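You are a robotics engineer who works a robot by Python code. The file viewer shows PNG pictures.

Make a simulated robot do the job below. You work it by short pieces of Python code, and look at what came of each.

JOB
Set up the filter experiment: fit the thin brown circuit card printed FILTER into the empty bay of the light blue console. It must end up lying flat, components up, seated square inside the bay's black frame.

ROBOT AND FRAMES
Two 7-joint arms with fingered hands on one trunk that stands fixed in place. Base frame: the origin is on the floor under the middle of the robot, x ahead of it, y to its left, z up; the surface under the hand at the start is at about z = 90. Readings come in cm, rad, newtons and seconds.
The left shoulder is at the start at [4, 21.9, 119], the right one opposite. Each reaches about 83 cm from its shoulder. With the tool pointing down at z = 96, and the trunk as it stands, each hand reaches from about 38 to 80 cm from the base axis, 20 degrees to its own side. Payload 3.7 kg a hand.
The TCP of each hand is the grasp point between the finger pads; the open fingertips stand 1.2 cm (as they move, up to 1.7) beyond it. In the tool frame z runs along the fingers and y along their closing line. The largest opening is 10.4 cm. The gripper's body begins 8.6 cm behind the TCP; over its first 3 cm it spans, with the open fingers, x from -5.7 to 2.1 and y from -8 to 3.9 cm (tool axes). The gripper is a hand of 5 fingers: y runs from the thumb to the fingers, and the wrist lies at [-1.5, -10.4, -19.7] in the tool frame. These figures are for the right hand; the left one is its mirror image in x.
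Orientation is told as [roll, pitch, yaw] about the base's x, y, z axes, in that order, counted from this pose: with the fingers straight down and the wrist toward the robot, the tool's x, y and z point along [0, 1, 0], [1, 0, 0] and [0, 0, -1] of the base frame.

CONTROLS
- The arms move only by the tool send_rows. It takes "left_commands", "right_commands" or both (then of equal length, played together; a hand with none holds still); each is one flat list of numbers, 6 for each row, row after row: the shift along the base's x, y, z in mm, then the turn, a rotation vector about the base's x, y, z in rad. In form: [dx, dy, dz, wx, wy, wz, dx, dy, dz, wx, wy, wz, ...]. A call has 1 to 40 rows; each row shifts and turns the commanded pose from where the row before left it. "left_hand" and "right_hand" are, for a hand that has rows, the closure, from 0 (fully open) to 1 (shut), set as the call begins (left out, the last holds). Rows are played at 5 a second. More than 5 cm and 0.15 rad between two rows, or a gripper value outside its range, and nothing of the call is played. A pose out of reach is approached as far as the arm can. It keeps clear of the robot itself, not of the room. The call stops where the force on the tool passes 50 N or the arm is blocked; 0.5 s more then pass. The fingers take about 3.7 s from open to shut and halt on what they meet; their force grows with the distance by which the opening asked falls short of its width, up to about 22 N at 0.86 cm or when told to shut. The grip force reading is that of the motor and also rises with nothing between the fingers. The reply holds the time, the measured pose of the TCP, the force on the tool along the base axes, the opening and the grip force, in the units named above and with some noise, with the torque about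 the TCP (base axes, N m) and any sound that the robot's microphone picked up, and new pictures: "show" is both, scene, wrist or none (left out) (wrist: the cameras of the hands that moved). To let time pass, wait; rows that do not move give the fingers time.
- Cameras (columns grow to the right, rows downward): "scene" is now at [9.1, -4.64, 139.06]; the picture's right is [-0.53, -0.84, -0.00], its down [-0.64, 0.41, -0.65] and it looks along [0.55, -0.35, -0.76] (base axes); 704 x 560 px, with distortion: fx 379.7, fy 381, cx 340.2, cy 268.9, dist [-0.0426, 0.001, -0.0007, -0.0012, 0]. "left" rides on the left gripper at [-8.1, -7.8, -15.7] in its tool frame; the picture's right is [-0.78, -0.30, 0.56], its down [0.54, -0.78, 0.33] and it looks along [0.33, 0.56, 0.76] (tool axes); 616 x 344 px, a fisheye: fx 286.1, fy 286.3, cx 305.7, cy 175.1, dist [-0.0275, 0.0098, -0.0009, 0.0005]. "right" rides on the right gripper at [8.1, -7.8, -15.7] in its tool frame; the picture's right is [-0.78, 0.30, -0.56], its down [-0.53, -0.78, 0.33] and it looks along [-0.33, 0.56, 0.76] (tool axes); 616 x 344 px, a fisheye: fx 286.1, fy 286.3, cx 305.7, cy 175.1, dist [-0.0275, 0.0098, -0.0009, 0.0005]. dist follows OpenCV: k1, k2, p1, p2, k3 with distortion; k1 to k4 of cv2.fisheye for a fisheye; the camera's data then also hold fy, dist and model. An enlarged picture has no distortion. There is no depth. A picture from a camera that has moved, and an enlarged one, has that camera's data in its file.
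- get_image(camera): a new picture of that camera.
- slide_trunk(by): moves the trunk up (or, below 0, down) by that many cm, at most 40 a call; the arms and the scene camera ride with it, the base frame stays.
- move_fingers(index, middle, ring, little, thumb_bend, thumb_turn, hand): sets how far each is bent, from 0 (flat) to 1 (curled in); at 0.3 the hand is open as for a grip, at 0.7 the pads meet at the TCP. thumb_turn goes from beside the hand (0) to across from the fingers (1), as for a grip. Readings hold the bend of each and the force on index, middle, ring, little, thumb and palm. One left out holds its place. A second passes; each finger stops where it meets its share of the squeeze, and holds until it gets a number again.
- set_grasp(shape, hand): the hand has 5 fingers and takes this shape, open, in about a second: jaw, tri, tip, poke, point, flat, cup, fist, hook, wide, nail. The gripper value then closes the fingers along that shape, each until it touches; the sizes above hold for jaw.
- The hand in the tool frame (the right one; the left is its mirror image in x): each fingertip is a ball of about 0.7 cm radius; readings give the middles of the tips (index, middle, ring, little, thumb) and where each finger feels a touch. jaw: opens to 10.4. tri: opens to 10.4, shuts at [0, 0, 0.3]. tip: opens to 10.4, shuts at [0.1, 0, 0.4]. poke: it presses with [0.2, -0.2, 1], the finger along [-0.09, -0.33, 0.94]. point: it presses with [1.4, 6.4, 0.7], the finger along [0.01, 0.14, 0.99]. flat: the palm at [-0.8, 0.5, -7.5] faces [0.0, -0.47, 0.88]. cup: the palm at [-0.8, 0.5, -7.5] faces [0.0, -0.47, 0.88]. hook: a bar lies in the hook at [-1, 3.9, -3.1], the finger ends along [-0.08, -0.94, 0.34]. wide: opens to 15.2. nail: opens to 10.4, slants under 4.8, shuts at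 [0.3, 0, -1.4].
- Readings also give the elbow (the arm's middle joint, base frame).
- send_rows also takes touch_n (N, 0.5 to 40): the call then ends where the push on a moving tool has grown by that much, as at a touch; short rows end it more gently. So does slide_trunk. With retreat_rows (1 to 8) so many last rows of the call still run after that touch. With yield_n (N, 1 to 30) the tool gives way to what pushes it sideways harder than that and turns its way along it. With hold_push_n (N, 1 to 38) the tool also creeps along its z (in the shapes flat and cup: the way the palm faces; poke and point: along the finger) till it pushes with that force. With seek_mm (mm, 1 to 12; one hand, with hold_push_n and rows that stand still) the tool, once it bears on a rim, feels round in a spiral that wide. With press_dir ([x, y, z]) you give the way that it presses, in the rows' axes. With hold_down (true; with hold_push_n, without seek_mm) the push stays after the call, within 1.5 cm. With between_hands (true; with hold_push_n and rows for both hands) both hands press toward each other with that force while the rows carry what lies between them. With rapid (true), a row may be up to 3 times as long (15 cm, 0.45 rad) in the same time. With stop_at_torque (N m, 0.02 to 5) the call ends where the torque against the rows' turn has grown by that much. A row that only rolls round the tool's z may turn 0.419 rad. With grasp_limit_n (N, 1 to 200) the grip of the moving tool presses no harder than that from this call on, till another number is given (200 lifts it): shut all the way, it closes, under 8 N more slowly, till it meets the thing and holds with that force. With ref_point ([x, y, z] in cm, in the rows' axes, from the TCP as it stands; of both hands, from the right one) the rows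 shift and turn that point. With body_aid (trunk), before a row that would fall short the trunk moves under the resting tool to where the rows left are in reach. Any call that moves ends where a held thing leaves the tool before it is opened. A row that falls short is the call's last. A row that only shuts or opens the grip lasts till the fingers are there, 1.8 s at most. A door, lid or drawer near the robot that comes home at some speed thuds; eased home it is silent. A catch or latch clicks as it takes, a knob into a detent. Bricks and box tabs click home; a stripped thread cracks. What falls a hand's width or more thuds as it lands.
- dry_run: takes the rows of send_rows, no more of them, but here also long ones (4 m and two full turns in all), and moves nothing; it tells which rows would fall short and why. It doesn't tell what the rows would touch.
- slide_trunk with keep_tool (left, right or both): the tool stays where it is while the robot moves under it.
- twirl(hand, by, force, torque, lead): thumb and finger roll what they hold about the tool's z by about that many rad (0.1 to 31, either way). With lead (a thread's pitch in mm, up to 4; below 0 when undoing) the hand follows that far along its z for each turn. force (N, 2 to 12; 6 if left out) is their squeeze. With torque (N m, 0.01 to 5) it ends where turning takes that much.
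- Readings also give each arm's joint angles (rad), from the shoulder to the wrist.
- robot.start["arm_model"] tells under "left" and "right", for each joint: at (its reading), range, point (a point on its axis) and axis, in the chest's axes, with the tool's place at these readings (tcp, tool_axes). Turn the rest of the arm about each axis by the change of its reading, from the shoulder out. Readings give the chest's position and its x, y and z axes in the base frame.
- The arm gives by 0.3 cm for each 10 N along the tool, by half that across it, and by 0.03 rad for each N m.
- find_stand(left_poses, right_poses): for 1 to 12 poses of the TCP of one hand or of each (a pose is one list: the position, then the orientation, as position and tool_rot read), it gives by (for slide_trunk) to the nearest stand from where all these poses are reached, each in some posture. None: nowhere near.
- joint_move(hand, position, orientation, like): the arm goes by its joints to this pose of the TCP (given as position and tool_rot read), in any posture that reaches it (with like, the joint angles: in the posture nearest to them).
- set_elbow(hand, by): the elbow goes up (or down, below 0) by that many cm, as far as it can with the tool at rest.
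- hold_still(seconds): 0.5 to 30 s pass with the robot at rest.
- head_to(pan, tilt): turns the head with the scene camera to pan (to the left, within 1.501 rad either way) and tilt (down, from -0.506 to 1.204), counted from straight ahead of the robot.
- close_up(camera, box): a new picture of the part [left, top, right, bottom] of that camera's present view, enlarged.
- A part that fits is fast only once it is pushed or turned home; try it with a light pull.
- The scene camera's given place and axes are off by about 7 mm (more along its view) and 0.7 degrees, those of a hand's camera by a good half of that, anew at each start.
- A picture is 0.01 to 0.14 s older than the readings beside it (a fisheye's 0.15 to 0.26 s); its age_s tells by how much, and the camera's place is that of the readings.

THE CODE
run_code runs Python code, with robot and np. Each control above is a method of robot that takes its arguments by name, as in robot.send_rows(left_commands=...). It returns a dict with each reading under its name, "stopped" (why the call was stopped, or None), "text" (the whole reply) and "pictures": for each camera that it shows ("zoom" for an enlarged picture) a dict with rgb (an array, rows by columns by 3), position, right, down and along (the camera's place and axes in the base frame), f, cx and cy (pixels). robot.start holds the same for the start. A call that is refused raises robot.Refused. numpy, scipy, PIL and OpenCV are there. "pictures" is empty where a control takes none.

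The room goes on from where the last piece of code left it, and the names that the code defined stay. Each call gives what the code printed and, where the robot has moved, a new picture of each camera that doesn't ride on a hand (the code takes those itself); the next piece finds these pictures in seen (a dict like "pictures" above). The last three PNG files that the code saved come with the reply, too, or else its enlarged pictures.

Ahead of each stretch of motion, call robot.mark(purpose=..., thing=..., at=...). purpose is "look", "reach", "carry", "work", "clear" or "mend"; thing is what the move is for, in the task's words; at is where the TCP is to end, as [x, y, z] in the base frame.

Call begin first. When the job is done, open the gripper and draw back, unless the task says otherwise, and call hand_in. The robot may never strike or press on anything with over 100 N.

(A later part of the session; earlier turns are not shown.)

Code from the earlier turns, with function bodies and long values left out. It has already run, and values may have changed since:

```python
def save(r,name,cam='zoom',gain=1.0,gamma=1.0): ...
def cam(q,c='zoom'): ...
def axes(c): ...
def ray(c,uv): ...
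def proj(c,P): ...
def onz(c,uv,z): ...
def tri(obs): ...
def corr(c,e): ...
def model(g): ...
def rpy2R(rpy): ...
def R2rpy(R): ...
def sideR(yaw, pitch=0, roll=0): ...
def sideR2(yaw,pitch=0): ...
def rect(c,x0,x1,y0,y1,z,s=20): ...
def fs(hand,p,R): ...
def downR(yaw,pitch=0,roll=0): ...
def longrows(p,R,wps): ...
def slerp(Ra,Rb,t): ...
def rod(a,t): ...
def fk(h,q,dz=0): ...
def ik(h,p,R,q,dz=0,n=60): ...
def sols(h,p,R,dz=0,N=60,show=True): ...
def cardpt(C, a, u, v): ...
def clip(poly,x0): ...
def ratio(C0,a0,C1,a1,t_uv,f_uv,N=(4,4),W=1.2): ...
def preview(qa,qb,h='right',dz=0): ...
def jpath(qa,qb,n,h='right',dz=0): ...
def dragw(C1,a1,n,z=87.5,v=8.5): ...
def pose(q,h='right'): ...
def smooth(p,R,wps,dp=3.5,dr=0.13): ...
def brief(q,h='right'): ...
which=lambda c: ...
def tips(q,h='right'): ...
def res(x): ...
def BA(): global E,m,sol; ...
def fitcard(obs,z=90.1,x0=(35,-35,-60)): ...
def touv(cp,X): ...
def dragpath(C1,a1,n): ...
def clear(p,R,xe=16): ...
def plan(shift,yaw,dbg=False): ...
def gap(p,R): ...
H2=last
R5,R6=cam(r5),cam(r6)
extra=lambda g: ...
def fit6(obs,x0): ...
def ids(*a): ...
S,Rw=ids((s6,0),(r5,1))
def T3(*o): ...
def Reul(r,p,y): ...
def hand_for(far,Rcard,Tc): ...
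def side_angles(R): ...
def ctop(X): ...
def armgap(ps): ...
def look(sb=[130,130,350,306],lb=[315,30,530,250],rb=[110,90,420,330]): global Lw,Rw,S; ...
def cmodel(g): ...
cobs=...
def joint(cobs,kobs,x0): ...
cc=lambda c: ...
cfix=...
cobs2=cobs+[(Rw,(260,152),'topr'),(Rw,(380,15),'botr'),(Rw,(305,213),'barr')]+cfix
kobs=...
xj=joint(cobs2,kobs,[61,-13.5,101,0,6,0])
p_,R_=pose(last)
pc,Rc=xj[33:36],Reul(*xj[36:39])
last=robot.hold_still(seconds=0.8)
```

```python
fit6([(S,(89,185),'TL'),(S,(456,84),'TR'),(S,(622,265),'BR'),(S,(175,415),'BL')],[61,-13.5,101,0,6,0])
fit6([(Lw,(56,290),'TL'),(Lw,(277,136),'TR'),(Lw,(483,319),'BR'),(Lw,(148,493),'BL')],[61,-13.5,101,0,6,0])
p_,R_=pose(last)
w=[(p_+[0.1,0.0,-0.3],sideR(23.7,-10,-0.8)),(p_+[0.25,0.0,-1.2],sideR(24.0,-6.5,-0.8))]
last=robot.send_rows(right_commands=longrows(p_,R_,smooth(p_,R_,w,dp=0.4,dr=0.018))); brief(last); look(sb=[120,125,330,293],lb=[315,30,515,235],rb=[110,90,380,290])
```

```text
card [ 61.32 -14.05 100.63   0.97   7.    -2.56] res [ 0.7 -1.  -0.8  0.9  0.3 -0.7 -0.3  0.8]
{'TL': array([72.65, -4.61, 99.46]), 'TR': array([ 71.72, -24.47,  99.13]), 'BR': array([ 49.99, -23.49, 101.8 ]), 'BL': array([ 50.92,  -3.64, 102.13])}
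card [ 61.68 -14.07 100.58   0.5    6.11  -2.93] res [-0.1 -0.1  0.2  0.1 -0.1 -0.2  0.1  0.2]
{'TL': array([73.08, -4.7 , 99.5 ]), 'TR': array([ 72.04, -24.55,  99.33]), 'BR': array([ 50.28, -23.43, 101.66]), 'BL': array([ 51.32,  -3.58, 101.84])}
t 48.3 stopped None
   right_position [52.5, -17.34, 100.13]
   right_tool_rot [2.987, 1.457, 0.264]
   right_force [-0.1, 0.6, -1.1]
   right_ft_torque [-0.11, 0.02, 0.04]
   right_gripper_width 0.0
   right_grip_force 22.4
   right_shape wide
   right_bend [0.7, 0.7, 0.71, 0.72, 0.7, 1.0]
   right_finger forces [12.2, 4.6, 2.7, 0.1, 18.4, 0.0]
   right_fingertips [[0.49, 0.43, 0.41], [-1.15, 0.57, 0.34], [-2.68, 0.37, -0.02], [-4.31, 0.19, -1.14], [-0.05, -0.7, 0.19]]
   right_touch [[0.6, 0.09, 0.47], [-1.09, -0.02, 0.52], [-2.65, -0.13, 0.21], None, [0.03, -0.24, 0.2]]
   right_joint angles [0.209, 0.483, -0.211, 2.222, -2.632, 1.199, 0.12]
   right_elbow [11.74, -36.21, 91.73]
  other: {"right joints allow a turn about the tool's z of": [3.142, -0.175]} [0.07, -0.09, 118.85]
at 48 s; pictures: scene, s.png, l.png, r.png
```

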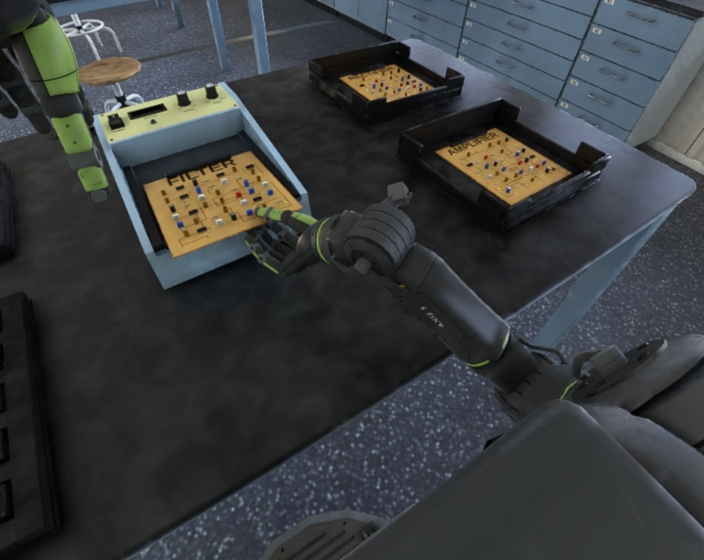

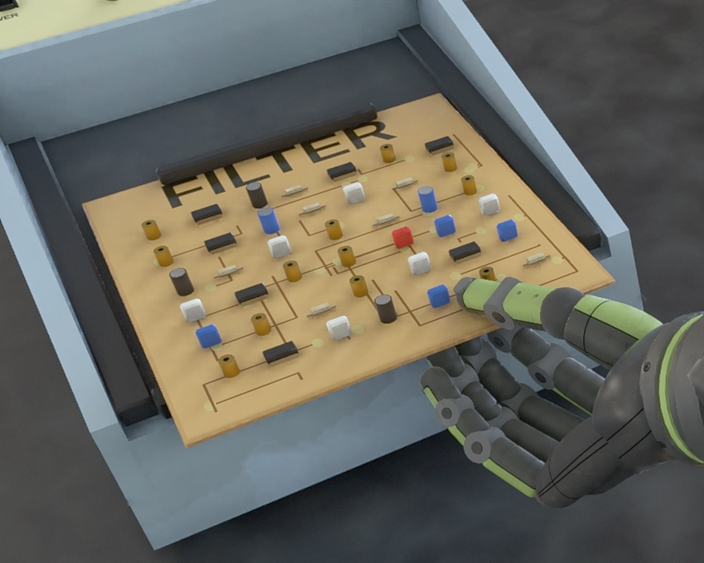

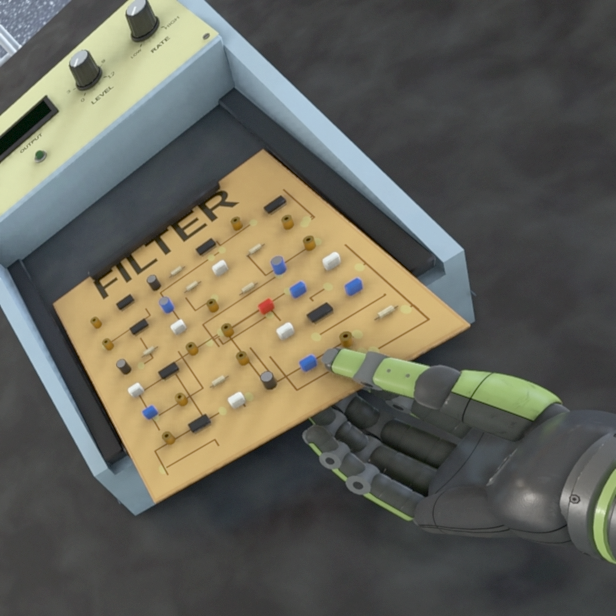

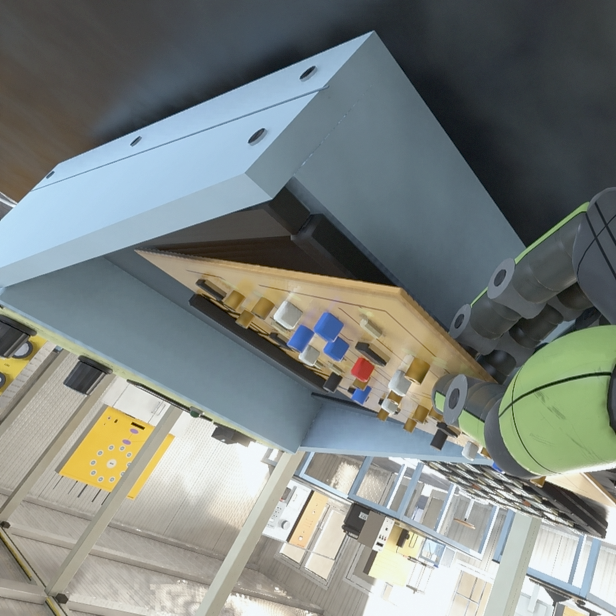

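```python
cobs2=cobs+[(Rw,(244,174),'topr'),(Rw,(373,31),'botr'),(Rw,(292,237),'barr')]+cfix
kobs=[(S,(81,204),'TL'),(S,(441,93),'TR'),(S,(615,281),'BR'),(S,(187,445),'BL'),(Lw,(52,304),'TL'),(Lw,(264,148),'TR'),(Lw,(470,323),'BR'),(Lw,(155,502),'BL'),(Rw,(134,252),'TR'),(Rw,(399,294),'BR')]
xj=joint(cobs2,kobs,[61,-13.5,100,0,6,0]); EJ=xj[:18].reshape(3,6)
p_,R_=pose(last); pc,Rc=xj[33:36],Reul(*xj[36:39]); print(tips(last),(tips(last)-pc)@Rc,side_angles(R_),side_angles(Rc.T@R_))
c1=robot.close_up(camera='left',box=[318,88,368,138]); save(c1,'c1.png',gain=1.2,gamma=0.6)
c2=robot.close_up(camera='left',box=[412,45,462,95]); save(c2,'c2.png',gain=1.2,gamma=0.6)
c3=robot.close_up(camera='right',box=[140,125,250,200]); save(c3,'c3.png',gain=1.0,gamma=0.55)
```

```text
cost 50.62451037947503 142 max 2.5736052104295957
{'botl': [54.72, -0.08, 91.39], 'topl': [56.17, -0.08, 98.3], 'barl': [57.15, -3.08, 98.47], 'raill': [80.07, -3.08, 98.47], 'floorl': [80.07, -3.18, 98.15], 'scrl': [81.31, -2.07, 103.44], 'botr': [54.61, -26.85, 91.39], 'topr': [56.05, -26.85, 98.3], 'barr': [57.06, -23.86, 98.47], 'railr': [79.98, -24.06, 98.47], 'floorr': [79.98, -23.96, 98.15], 'scrr': [81.21, -25.07, 103.44]} yaw -0.23886676487980954
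card [ 61.92 -13.52  99.32   0.08   5.12  -0.78] {'TL': [72.96, -3.73, 98.35], 'TR': [72.69, -23.61, 98.33], 'BR': [50.87, -23.31, 100.29], 'BL': [51.14, -3.44, 100.31]}
[[ 53.12 -17.61  99.76]
 [ 52.4  -16.13  99.58]
 [ 51.44 -14.89  99.71]
 [ 49.74 -13.86  99.74]
 [ 52.58 -17.24 100.85]] [[ -8.75  -4.21  -0.34]
 [ -9.46  -2.74  -0.58]
 [-10.45  -1.51  -0.54]
 [-12.16  -0.5   -0.67]
 [ -9.39  -3.84   0.7 ]] [-1.01 -6.44 24.04] [ -3.27 -11.05  25.17]
at 48 s; pictures: c1.png, c2.png, c3.png
```

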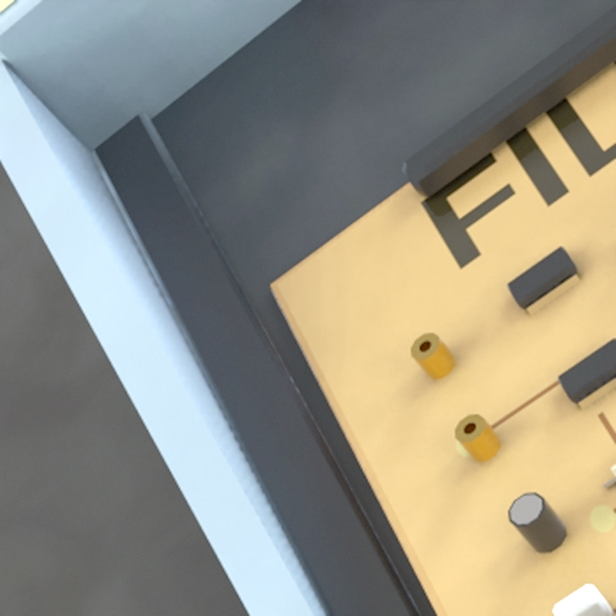

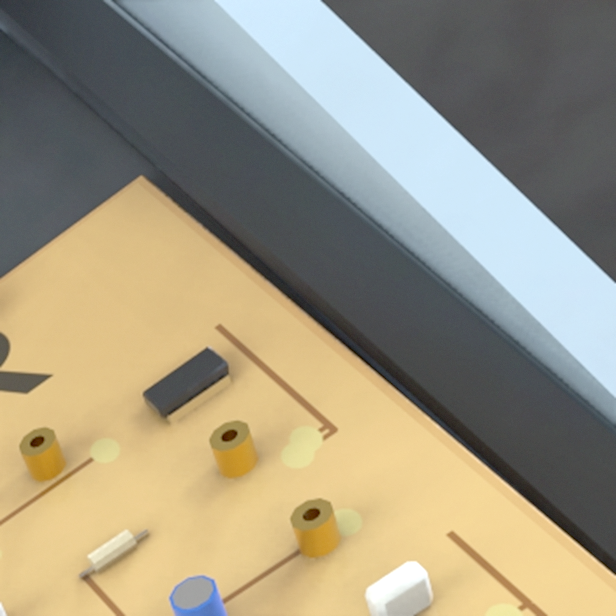

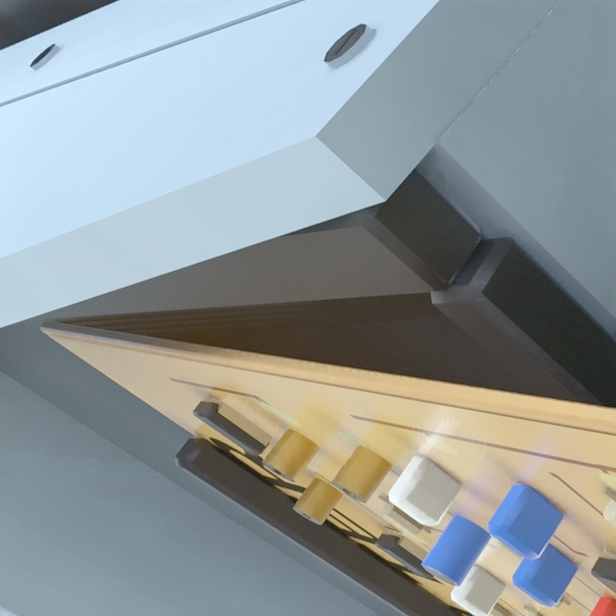

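```python
MM=cmodel(xj[18:33])
tg=(np.array([52.9,-17.42,98.65]),sideR(24.5,0,0))
robot.mark(purpose='carry',thing='FILTER circuit card',at=[52.9,-17.4,98.7])
rows=longrows(p_,R_,smooth(p_,R_,[tg],dp=0.3,dr=0.025)); d=robot.dry_run(right_commands=rows); print(d['text'])
last=robot.send_rows(right_commands=rows,touch_n=2.5); brief(last); print(tips(last)); look(sb=[120,125,330,293],lb=[315,30,515,235],rb=[110,90,380,290])
```

```text
every row is in reach
right fingertips at the last pose, as now bent (base frame): [[53.5, -17.8, 98.1], [52.9, -16.3, 98.1], [51.8, -15.1, 98.2], [50.1, -14.1, 98.4], [53.1, -17.4, 99.3]]
t 50.5 stopped stopped in row 7 (right hand): the force on the tool changed by as much as was asked; the commanded pose now lies on the row's line, as far along as the tool got
   right_position [53.0, -17.58, 98.73]
   right_tool_rot [-2.58, 1.566, 0.988]
   right_force [-1.1, -0.1, 1.6]
   right_ft_torque [-0.08, -0.01, 0.04]
   right_gripper_width 0.0
   right_grip_force 21.9
   right_shape wide
   right_bend [0.7, 0.7, 0.7, 0.72, 0.7, 1.0]
   right_finger forces [10.6, 4.4, 3.4, 0.0, 19.7, 0.0]
   right_fingertips [[0.6, 0.41, 0.39], [-1.15, 0.57, 0.34], [-2.84, 0.49, 0.15], [-4.31, 0.19, -1.14], [-0.05, -0.7, 0.19]]
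   right_touch [[0.58, -0.01, 0.43], [-1.09, 0.06, 0.36], [-2.81, 0.02, 0.09], None, [0.05, -0.26, 0.21]]
   right_joint angles [0.276, 0.494, -0.234, 2.182, -2.581, 1.314, 0.138]
   right_elbow [13.62, -36.62, 92.5]
  other: {"right joints allow a turn about the tool's z of": [2.967, -0.175], 'stopped in row 7 (right hand)': "the force on the tool changed by as much as was asked; the commanded pose now lies on the row's line, as far along as the tool got"} [0.04, -0.08, 118.85]
[[ 53.6  -17.96  98.32]
 [ 52.84 -16.39  98.16]
 [ 51.96 -14.93  98.25]
 [ 50.18 -14.13  98.55]
 [ 53.15 -17.46  99.43]]
at 51 s; pictures: scene, s.png, l.png, r.png
```

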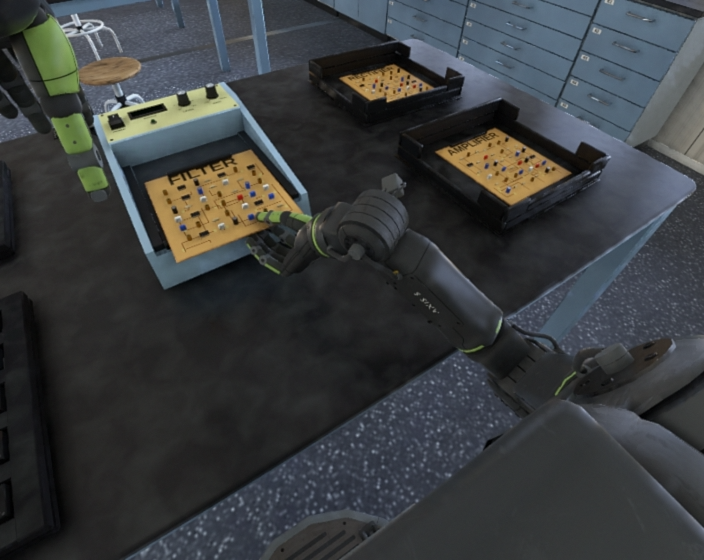

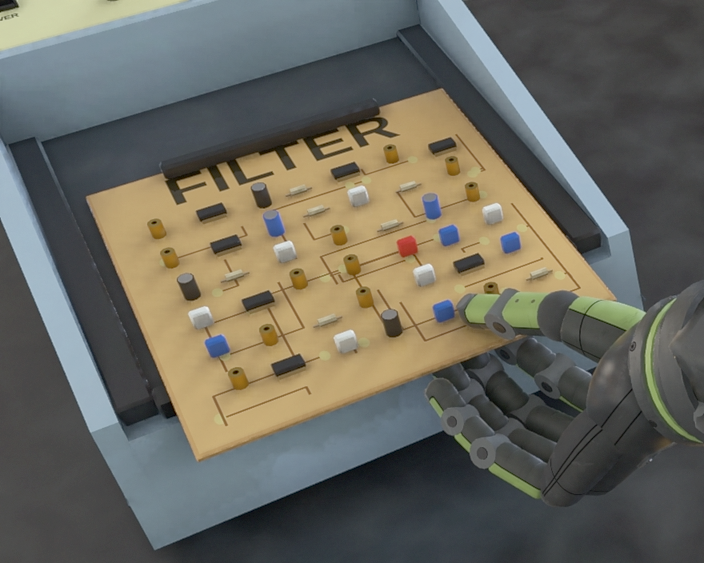

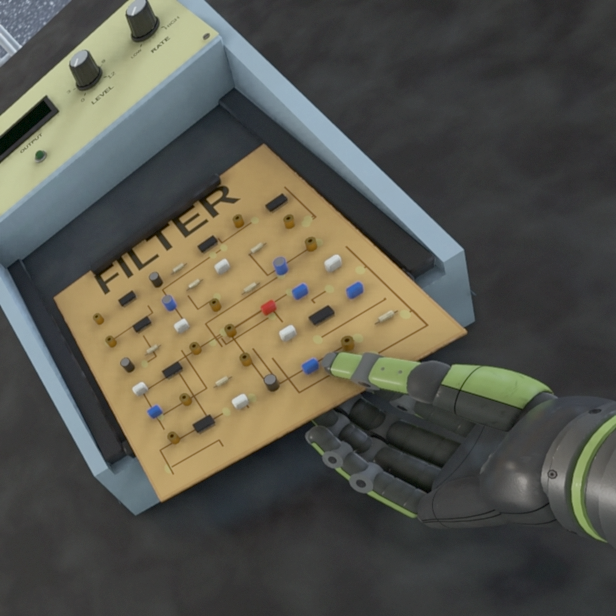

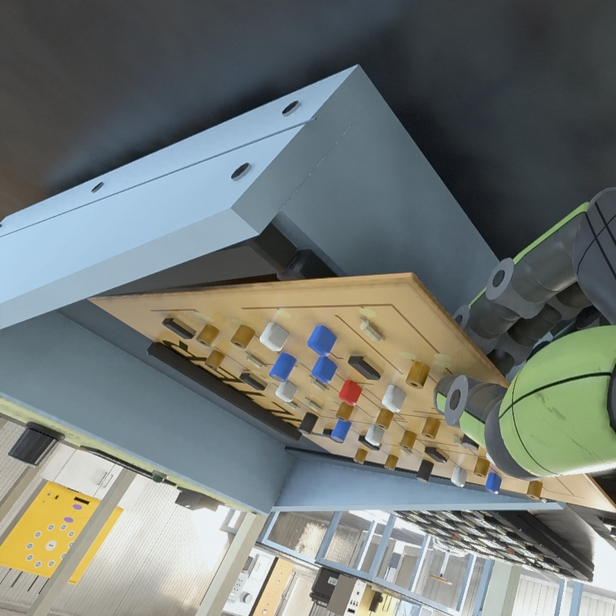

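```python
pc,Rc=fit6([(S,(86,197),'TL'),(S,(442,88),'TR'),(S,(615,297),'BR'),(S,(198,458),'BL'),(Lw,(53,299),'TL'),(Lw,(264,144),'TR'),(Lw,(468,333),'BR'),(Lw,(162,501),'BL'),(Rw,(88,299),'TR'),(Rw,(411,280),'BR')],[62,-13.5,99,0,1,0])
p_,R_=pose(last)
Rpush=sideR(25,17); IT=np.array([0.6,3.7,0.45])
tcp_for=lambda X:np.array(X,float)-Rpush@IT
prep=tcp_for([49.9,-13.6,98.9]); endp=tcp_for([56.9,-13.55,99.15]); print(prep,endp)
path=smooth(p_,R_,[(p_+[-2.0,0.1,0.2],sideR(24.7,2)),(p_+[-3.3,1.6,1.5],sideR(25,9)),(prep,Rpush)],dp=1.2,dr=0.06)
print([(a_+b_@IT).round(1) for a_,b_ in path])
print(robot.dry_run(right_commands=longrows(p_,R_,path+[(endp,Rpush)]))['text'])
q_=np.array(last['right_joint angles'])
for a_,b_ in path+[(endp,Rpush)]:
    q_,ok=ik('right',np.array(a_),b_,q_); ps=fk('right',q_)[2]; print(q_,ok,ps[3].round(0),ps[5].round(0),armgap(ps))
```

```text
card [ 62.27 -13.73  98.58   0.45   1.4   -1.17] res [-0.7 -1.  -0.5  2.3  0.5  4.2 -0.8  1.   1.5 -0.3  1.3  2.1  0.6  1.5 -0.2  1.5 -2.3  0.7 -4.2  1.4]
{'TL': array([73.42, -4.01, 98.39]), 'TR': array([ 73.01, -23.89,  98.23]), 'BR': array([ 51.11, -23.44,  98.77]), 'BL': array([51.52, -3.57, 98.92])}
[ 50.24 -12.78 102.57] [ 57.24 -12.73 102.82]
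[array([ 53.2, -18. ,  95. ]), array([ 52.2, -18. ,  95.1]), array([ 51.1, -17.7,  95.4]), array([ 50.2, -17.1,  96. ]), array([ 49.7, -16.3,  96.7]), array([ 49.6, -15.5,  97.4]), array([ 49.7, -14.6,  98.1]), array([ 49.8, -13.9,  98.6]), array([ 49.9, -13.6,  98.9])]
every row is in reach
right fingertips at the last pose, as now bent (base frame): [[57.6, -13.1, 102.2], [56.9, -11.5, 102.2], [55.9, -10.1, 102.3], [54.2, -9.3, 103.0], [57.5, -12.5, 103.4]]
[ 0.27  0.5  -0.23  2.19 -2.57  1.32  0.14] True [ 13. -37.  92.] [ 34. -24. 109.] 8.4
[ 0.26  0.51 -0.23  2.22 -2.57  1.35  0.15] True [ 13. -37.  92.] [ 33. -24. 110.] 8.7
[ 0.28  0.51 -0.24  2.26 -2.56  1.43  0.18] True [ 14. -37.  93.] [ 33. -24. 111.] 8.9
[ 0.34  0.5  -0.27  2.28 -2.55  1.55  0.22] True [ 15. -37.  93.] [ 33. -23. 112.] 8.3
[ 0.42  0.48 -0.3   2.27 -2.53  1.66  0.26] True [ 17. -36.  94.] [ 33. -22. 114.] 7.3
[ 0.5   0.45 -0.34  2.26 -2.52  1.75  0.29] True [ 19. -35.  94.] [ 34. -21. 116.] 6.1
[ 0.56  0.42 -0.37  2.23 -2.51  1.82  0.32] True [ 21. -34.  95.] [ 34. -19. 117.] 5.7
[ 0.61  0.39 -0.4   2.21 -2.51  1.87  0.34] True [ 23. -33.  96.] [ 35. -19. 118.] 5.8
[ 0.64  0.38 -0.41  2.2  -2.51  1.9   0.34] True [ 23. -33.  96.] [ 35. -18. 118.] 6.1
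[ 0.76  0.34 -0.43  1.92 -2.52  1.78  0.23] True [ 26. -32.  98.] [ 42. -18. 119.] 8.3
at 51 s; pictures: scene
```

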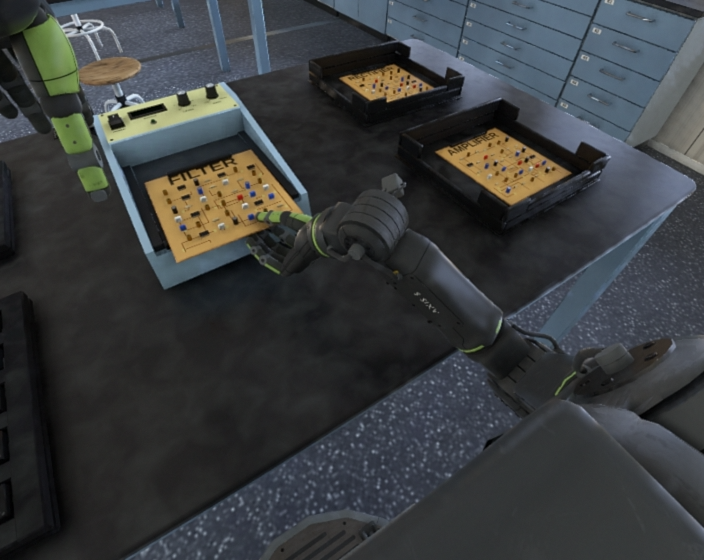

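```python
def armgap2(q):
    _,_,ps,ax=fk('right',q); u=ps[2]+ax[2]*((ps[3]-ps[2])@ax[2]); u=u+(ps[2]-u)/np.linalg.norm(ps[2]-u)*5
    X=np.r_[np.linspace(ps[2],u,8),np.linspace(u,ps[3],4),np.linspace(ps[3],ps[4],6),np.linspace(ps[4],ps[5],10)]
    return round(float(np.linalg.norm(np.maximum(np.c_[23.6-X[:,0],X[:,2]-90],0),axis=1).min()),1)
qn=np.array(last['right_joint angles']); print(armgap2(qn))
for yw,pt,rl in((25,17,0),(25,5,0),(35,5,0),(40,10,0),(35,12,-25),(40,15,-40),(25,10,-30),(45,15,-20)):
    Rp_=sideR(yw,pt,rl); q_=qn; gs=[]
    A1=np.array([49.9,-13.6,98.9])-Rp_@IT; A2=np.array([56.9,-13.55,99.15])-Rp_@IT
    for a_,b_ in smooth(p_,R_,[(A1,Rp_)],dp=1,dr=0.05)+smooth(A1,Rp_,[(A2,Rp_)],dp=2):
        q_,ok=ik('right',a_,b_,q_); gs.append(armgap2(q_))
    print(yw,pt,rl,min(gs),q_,ok,fk('right',q_)[2][3].round(0), (np.array([[0.6,3.7,.45],[-1.15,3.7,.38],[-2.8,3.8,0],[-4.2,3.8,-1.3],[0,-3.8,.25]])-IT)@Rp_.T[:,[0,2]].round(2).tolist())
```

```text
7.2
25 17 0 5.6 [ 0.75  0.33 -0.42  1.92 -2.52  1.78  0.23] True [ 26. -32.  98.] [[ 0.    0.  ]
 [-0.8   0.02]
 [-1.85  0.03]
 [-3.56  0.41]
 [ 1.52  7.26]]
25 5 0 5.2 [ 0.58  0.37 -0.36  2.05 -2.6   1.56  0.2 ] True [ 22. -33.  95.] [[ 0.    0.  ]
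 [-0.8   0.01]
 [-1.84 -0.06]
 [-3.6   0.06]
 [ 0.17  7.52]]
35 5 0 6.2 [ 0.59  0.45 -0.33  2.   -2.38  1.49  0.03] True [ 22. -35.  96.] [[ 0.    0.  ]
 [-1.05  0.01]
 [-2.31 -0.06]
 [-4.18  0.06]
 [ 0.02  7.52]]
40 10 0 7.0 [ 0.67  0.46 -0.35  1.92 -2.28  1.57 -0.04] True [ 23. -36.  98.] [[ 0.    0.  ]
 [-1.17  0.01]
 [-2.53 -0.02]
 [-4.4   0.2 ]
 [ 0.44  7.38]]
35 12 -25 6.6 [ 0.67  0.45 -0.55  2.07 -2.69  1.6  -0.1 ] True [ 23. -35.  97.] [[ 0.    0.  ]
 [-1.09 -0.7 ]
 [-2.36 -1.39]
 [-4.22 -1.69]
 [-1.19  6.47]]
40 15 -40 7.2 [ 0.66  0.51 -0.65  2.1  -2.78  1.54 -0.29] True [ 23. -37.  98.] [[ 0.    0.  ]
 [-1.14 -1.07]
 [-2.42 -2.06]
 [-4.25 -2.59]
 [-2.47  5.23]]
25 10 -30 6.6 [ 0.84  0.55 -0.89  2.08 -2.81  1.6   0.26] True [ 26. -37. 101.] [[ 0.    0.  ]
 [-0.83 -0.85]
 [-1.89 -1.67]
 [-3.66 -2.14]
 [-1.04  6.11]]
45 15 -20 7.2 [ 0.72  0.51 -0.5   1.99 -2.42  1.58 -0.24] True [ 24. -37.  99.] [[ 0.    0.  ]
 [-1.33 -0.56]
 [-2.78 -1.1 ]
 [-4.69 -1.22]
 [-1.1   6.68]]
at 51 s; pictures: none, as the robot has not moved
```

```python
ph,Rh=pose(H2)
for uv in((494,172),(531,132)):
    o,dv=ray(cc(R5),uv); o=Rh.T@(o-ph); dv=Rh.T@dv; print('joint',o+dv*(1.5-o[0])/dv[0])
Rpush=sideR(42,14); 
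prep=tcp_for([49.9,-13.6,98.9]); endp=tcp_for([56.9,-13.55,99.15]); print(prep,endp)
path=smooth(p_,R_,[(p_+[-2.0,0.1,0.2],sideR(27,2)),(p_+[-3.3,1.7,1.5],sideR(35,8)),(prep,Rpush)],dp=1.2,dr=0.06)
print([(a_+b_@IT).round(1) for a_,b_ in path])
d=robot.dry_run(right_commands=longrows(p_,R_,path+[(endp,Rpush)])); print(d['text'])
if d['text'].startswith('every'):
    robot.mark(purpose='clear',thing='FILTER circuit card',at=[float(v) for v in prep])
    last=robot.send_rows(right_commands=[0.]*6*4+longrows(p_,R_,path),right_hand=0.6); brief(last); print(tips(last)); look(sb=[120,125,330,293],lb=[315,30,515,235],rb=[110,70,410,290])
```

```text
joint [ 1.5   3.13 -1.85]
joint [ 1.5   4.17 -3.67]
[ 49.84 -12.85 102.6 ] [ 56.84 -12.8  102.85]
[array([ 53.2, -17.9,  95.1]), array([ 52.3, -17.9,  95.1]), array([ 51.2, -17.8,  95.3]), array([ 50.5, -17.4,  95.7]), array([ 50.1, -16.9,  96.1]), array([ 49.9, -16.2,  96.7]), array([ 49.9, -15.4,  97.4]), array([ 49.9, -14.6,  98.1]), array([ 49.9, -13.9,  98.6]), array([ 49.9, -13.6,  98.9])]
every row is in reach
right fingertips at the last pose, as now bent (base frame): [[57.4, -13.0, 102.2], [56.2, -11.7, 102.2], [54.9, -10.6, 102.3], [53.0, -10.3, 102.9], [57.0, -12.5, 103.5]]
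t 55.0 stopped None
   right_position [49.73, -12.67, 102.65]
   right_tool_rot [-0.002, 1.333, -2.41]
   right_force [-0.4, 0.3, 0.1]
   right_ft_torque [-0.02, -0.02, -0.03]
   right_gripper_width 5.99
   right_grip_force 0.0
   right_shape wide
   right_bend [0.47, 0.46, 0.47, 0.47, 0.48, 1.0]
   right_finger forces [0.1, 0.0, 0.0, 0.0, 0.0, 0.1]
   right_fingertips [[0.61, 3.64, 0.46], [-1.08, 3.8, 0.4], [-2.8, 3.81, 0.02], [-4.22, 3.92, -1.27], [0.0, -3.93, 0.36]]
   right_joint angles [0.599, 0.534, -0.34, 2.169, -2.217, 1.696, 0.089]
   right_elbow [21.02, -37.54, 97.24]
  other: {"right joints allow a turn about the tool's z of": [2.967, -0.873]} [0.09, -0.09, 118.85]
[[ 49.83 -13.4   99.  ]
 [ 48.63 -12.21  98.86]
 [ 47.2  -11.18  98.94]
 [ 45.3  -10.98  99.14]
 [ 50.68 -11.82 106.38]]
at 55 s; pictures: scene, s.png, l.png, r.png
```

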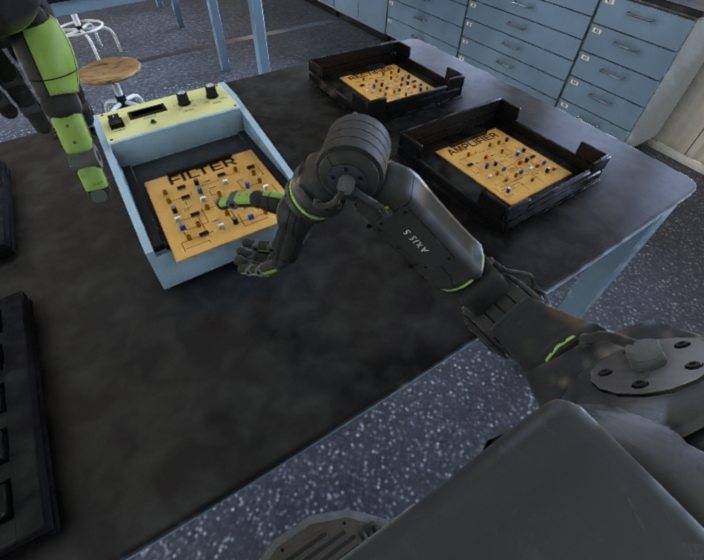

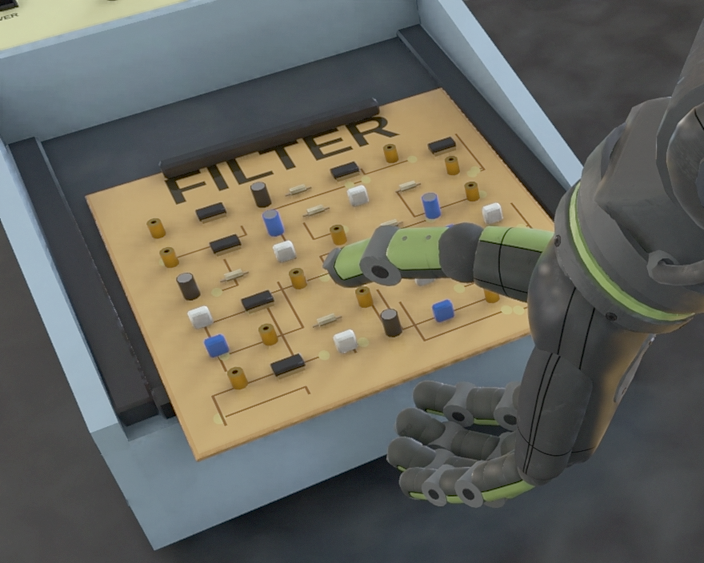

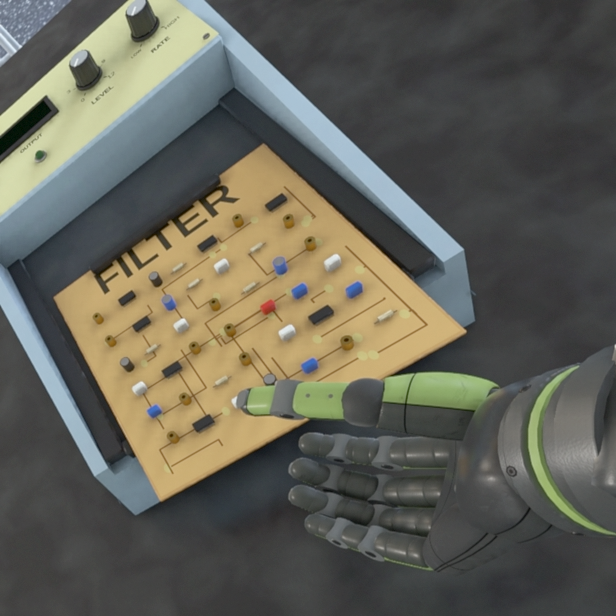

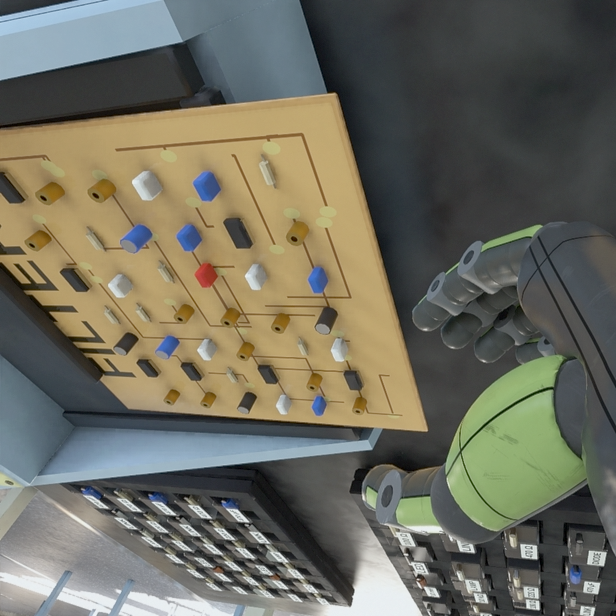

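```python
p_,R_=pose(last); it=tips(last)[0]
dl=np.array([55.0,-13.5,99.05])-it
robot.mark(purpose='work',thing='FILTER circuit card',at=[float(v) for v in endp])
last=robot.send_rows(right_commands=longrows(p_,R_,smooth(p_,R_,[(p_+dl,R_)],dp=0.5)),touch_n=5); brief(last); print(tips(last)); look(sb=[120,125,330,293],lb=[315,30,515,235],rb=[110,70,410,290])
```

```text
t 58.1 stopped None
   right_position [54.98, -12.98, 102.63]
   right_tool_rot [-0.002, 1.333, -2.41]
   right_force [-0.3, 0.2, 0.2]
   right_ft_torque [-0.03, 0.0, -0.04]
   right_gripper_width 6.08
   right_grip_force 0.1
   right_shape wide
   right_bend [0.46, 0.46, 0.47, 0.47, 0.47, 1.0]
   right_finger forces [0.1, 0.0, 0.0, 0.0, 0.0, 0.0]
   right_fingertips [[0.65, 3.74, 0.4], [-1.08, 3.8, 0.4], [-2.8, 3.81, 0.02], [-4.22, 3.92, -1.27], [0.0, -3.93, 0.36]]
   right_joint angles [0.7, 0.497, -0.38, 1.96, -2.224, 1.634, -0.009]
   right_elbow [23.46, -36.43, 98.7]
  other: {"right joints allow a turn about the tool's z of": [2.967, -0.873]} [0.13, -0.08, 118.85]
[[ 55.05 -13.79  98.9 ]
 [ 53.88 -12.52  98.84]
 [ 52.45 -11.49  98.92]
 [ 50.55 -11.29  99.12]
 [ 55.93 -12.13 106.36]]
at 58 s; pictures: scene, s.png, l.png, r.png
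```

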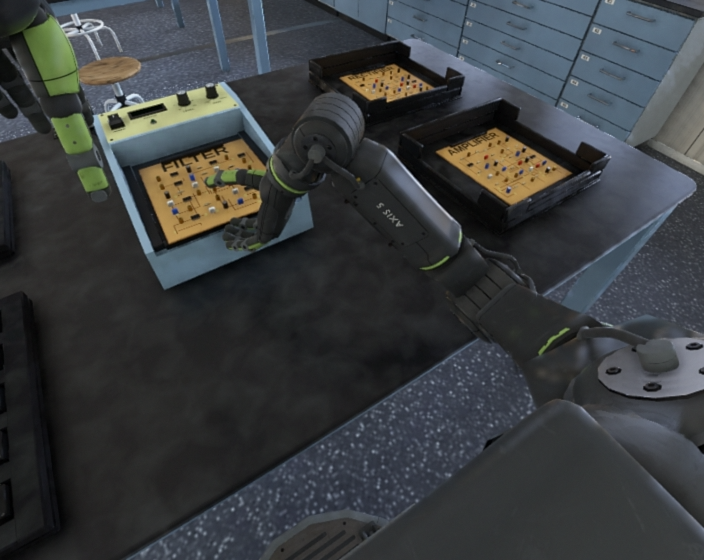

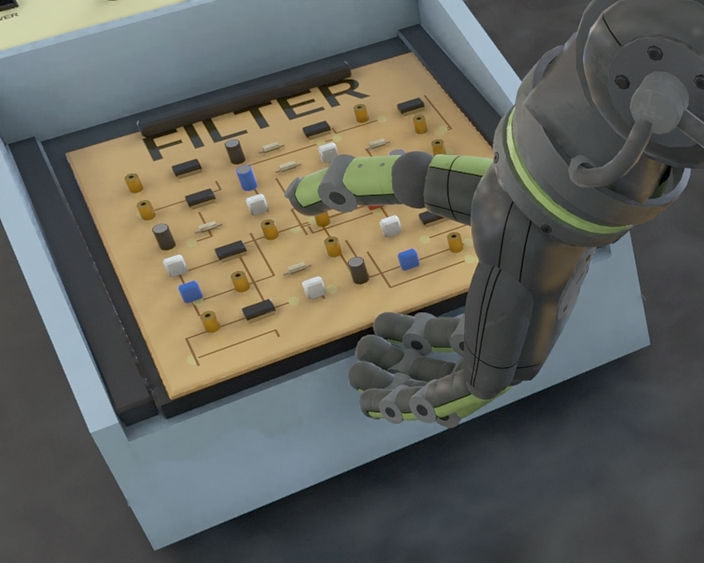

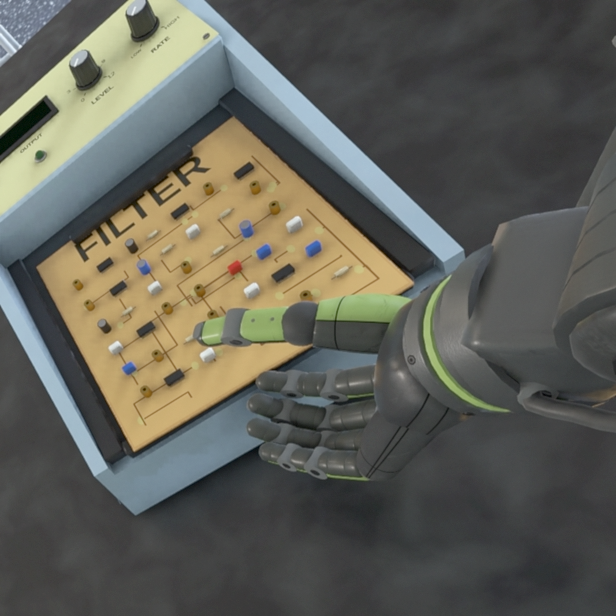

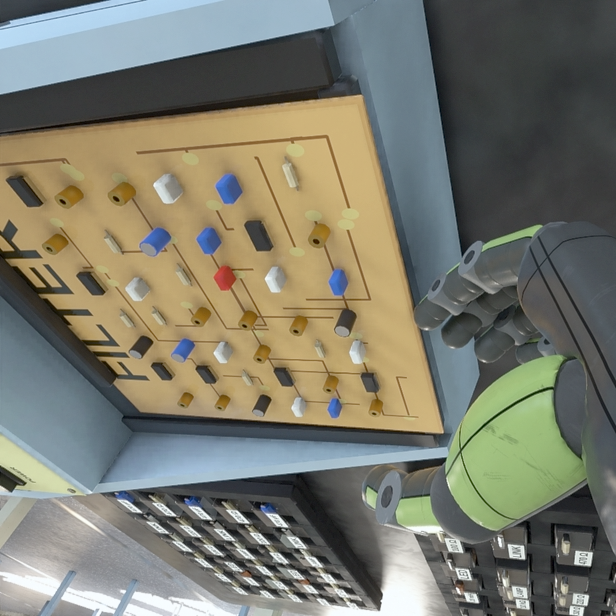

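```python
pc,Rc=fit6([(S,(66,153),'TL'),(S,(412,51),'TR'),(S,(170,396),'BL'),(Lw,(36,268),'TL'),(Lw,(234,116),'TR'),(Lw,(415,280),'BR'),(Lw,(134,451),'BL'),(Rw,(361,99),'BR'),(Rw,(441,433),'BL')],[66,-13.5,99,0,1,0])
p_,R_=pose(last)
rows=[2,0.3,1.2,0,0,0, 2.5,0.3,0.8,0,0,0, 3,0.3,0.2,0,0,0, 3,0.3,0,0,0,0, 3,0,0,0,0,0, 2,0,0,0,0,0, 1.5,0,0,0,0,0]
last=robot.send_rows(right_commands=rows,touch_n=6); brief(last); print(tips(last)); look(sb=[120,125,330,293],lb=[315,30,515,235],rb=[110,70,410,290])
```

```text
card [ 66.77 -13.84  98.6    0.13   1.06  -0.93] res [-0.2 -1.  -0.3  0.3  1.8 -0.6  1.3 -0.4  0.5  0.8  1.   3.3  1.6  0.2 -2.   2.3  0.3  0.1]
{'TL': array([77.89, -4.08, 98.42]), 'TR': array([ 77.56, -23.96,  98.38]), 'BR': array([ 55.66, -23.6 ,  98.78]), 'BL': array([55.98, -3.72, 98.83])}
t 59.5 stopped stopped in row 4 (right hand): the force on the tool changed by as much as was asked; the commanded pose now lies on the row's line, as far along as the tool got
   right_position [55.26, -12.87, 102.74]
   right_tool_rot [-0.035, 1.323, -2.44]
   right_force [-3.6, -0.2, -0.7]
   right_ft_torque [0.01, 0.15, -0.05]
   right_gripper_width 6.07
   right_grip_force 0.1
   right_shape wide
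   right_bend [0.46, 0.46, 0.47, 0.47, 0.47, 1.0]
   right_finger forces [3.9, 0.1, 0.0, 0.1, 0.0, 0.0]
   right_fingertips [[0.65, 3.74, 0.4], [-1.08, 3.8, 0.4], [-2.8, 3.81, 0.02], [-4.22, 3.92, -1.27], [0.0, -3.93, 0.36]]
   right_touch [[1.01, 4.06, 1.24], None, None, None, None]
   right_joint angles [0.717, 0.48, -0.375, 1.936, -2.222, 1.656, -0.016]
   right_elbow [24.11, -35.65, 98.65]
  other: {"right joints allow a turn about the tool's z of": [2.967, -0.873], 'stopped in row 4 (right hand)': "the force on the tool changed by as much as was asked; the commanded pose now lies on the row's line, as far along as the tool got"} [0.25, -0.02, 118.86]
[[ 55.28 -13.68  99.01]
 [ 54.11 -12.41  98.97]
 [ 52.68 -11.38  99.07]
 [ 50.78 -11.19  99.29]
 [ 56.25 -12.01 106.46]]
at 59 s; pictures: scene, s.png, l.png, r.png
```

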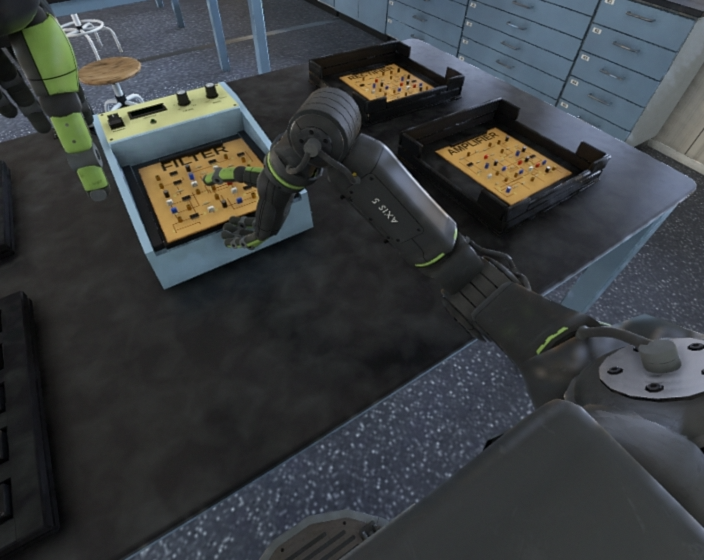

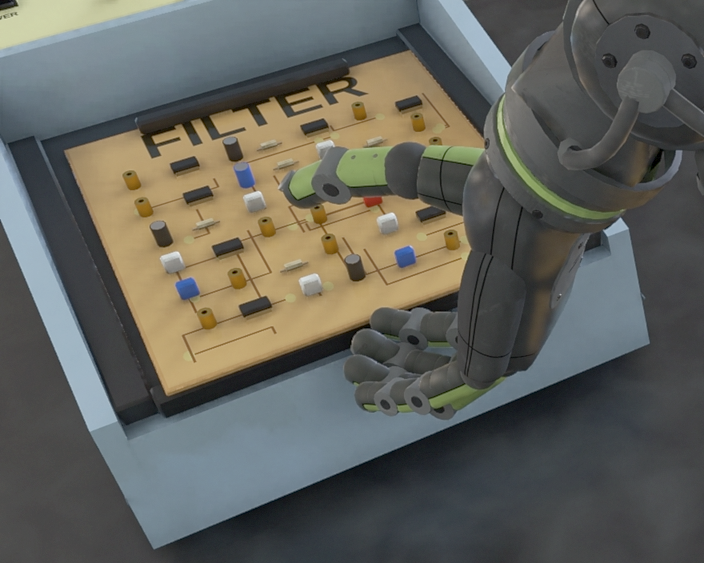

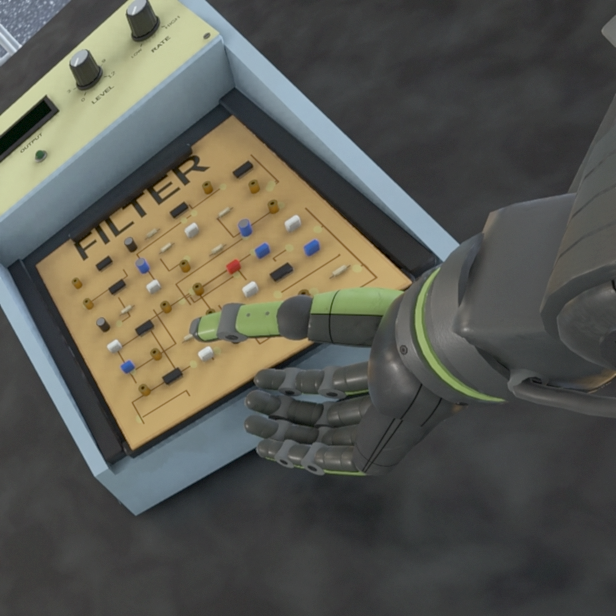

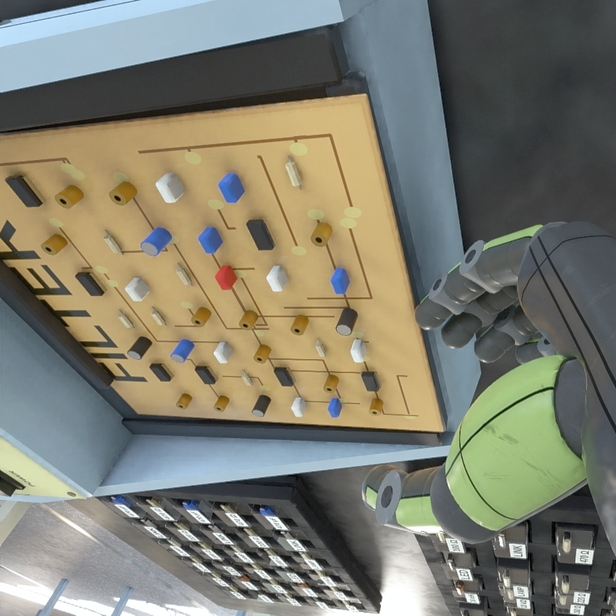

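```python
p_,R_=pose(last); print('touch',p_+R_@last['right_touch'][0])
rows=[-1.2,0,1.2,0,0,0, 0,0,1.3,0,0,0, 2,0.3,0,0,0,0, 3,0.3,0,0,0,0, 3,0.3,0,0,0,0, 3,0,0,0,0,0, 2,0,0,0,0,0, 1.5,0,0,0,0,0]
last=robot.send_rows(right_commands=rows,touch_n=6); brief(last); print(tips(last)); look(sb=[120,125,330,293],lb=[315,30,515,235],rb=[110,70,410,290])
p_,R_=pose(last)
if last.get('right_touch') and last['right_touch'][0]: print('touch',p_+R_@last['right_touch'][0])
```

```text
touch [ 56.07 -13.45  98.49]
t 61.4 stopped None
   right_position [56.84, -12.85, 103.11]
   right_tool_rot [-0.02, 1.327, -2.428]
   right_force [-1.8, -0.7, 1.0]
   right_ft_torque [-0.09, 0.06, 0.0]
   right_gripper_width 6.04
   right_grip_force 0.1
   right_shape wide
   right_bend [0.47, 0.46, 0.47, 0.47, 0.47, 1.0]
   right_finger forces [2.7, 0.0, 0.1, 0.0, 0.0, 0.0]
   right_fingertips [[0.55, 3.69, 0.37], [-1.08, 3.8, 0.4], [-2.8, 3.81, 0.02], [-4.22, 3.92, -1.27], [0.0, -3.93, 0.36]]
   right_touch [[0.87, 4.92, -0.72], None, None, None, None]
   right_joint angles [0.752, 0.468, -0.387, 1.881, -2.225, 1.642, -0.037]
   right_elbow [24.97, -35.57, 99.31]
  other: {"right joints allow a turn about the tool's z of": [2.967, -0.873]} [0.35, -0.12, 118.77]
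[[ 56.8  -13.6   99.44]
 [ 55.71 -12.39  99.33]
 [ 54.29 -11.36  99.42]
 [ 52.39 -11.16  99.63]
 [ 57.82 -11.99 106.84]]
touch [ 56.01 -14.74  98.51]
at 61 s; pictures: scene, s.png, l.png, r.png
```

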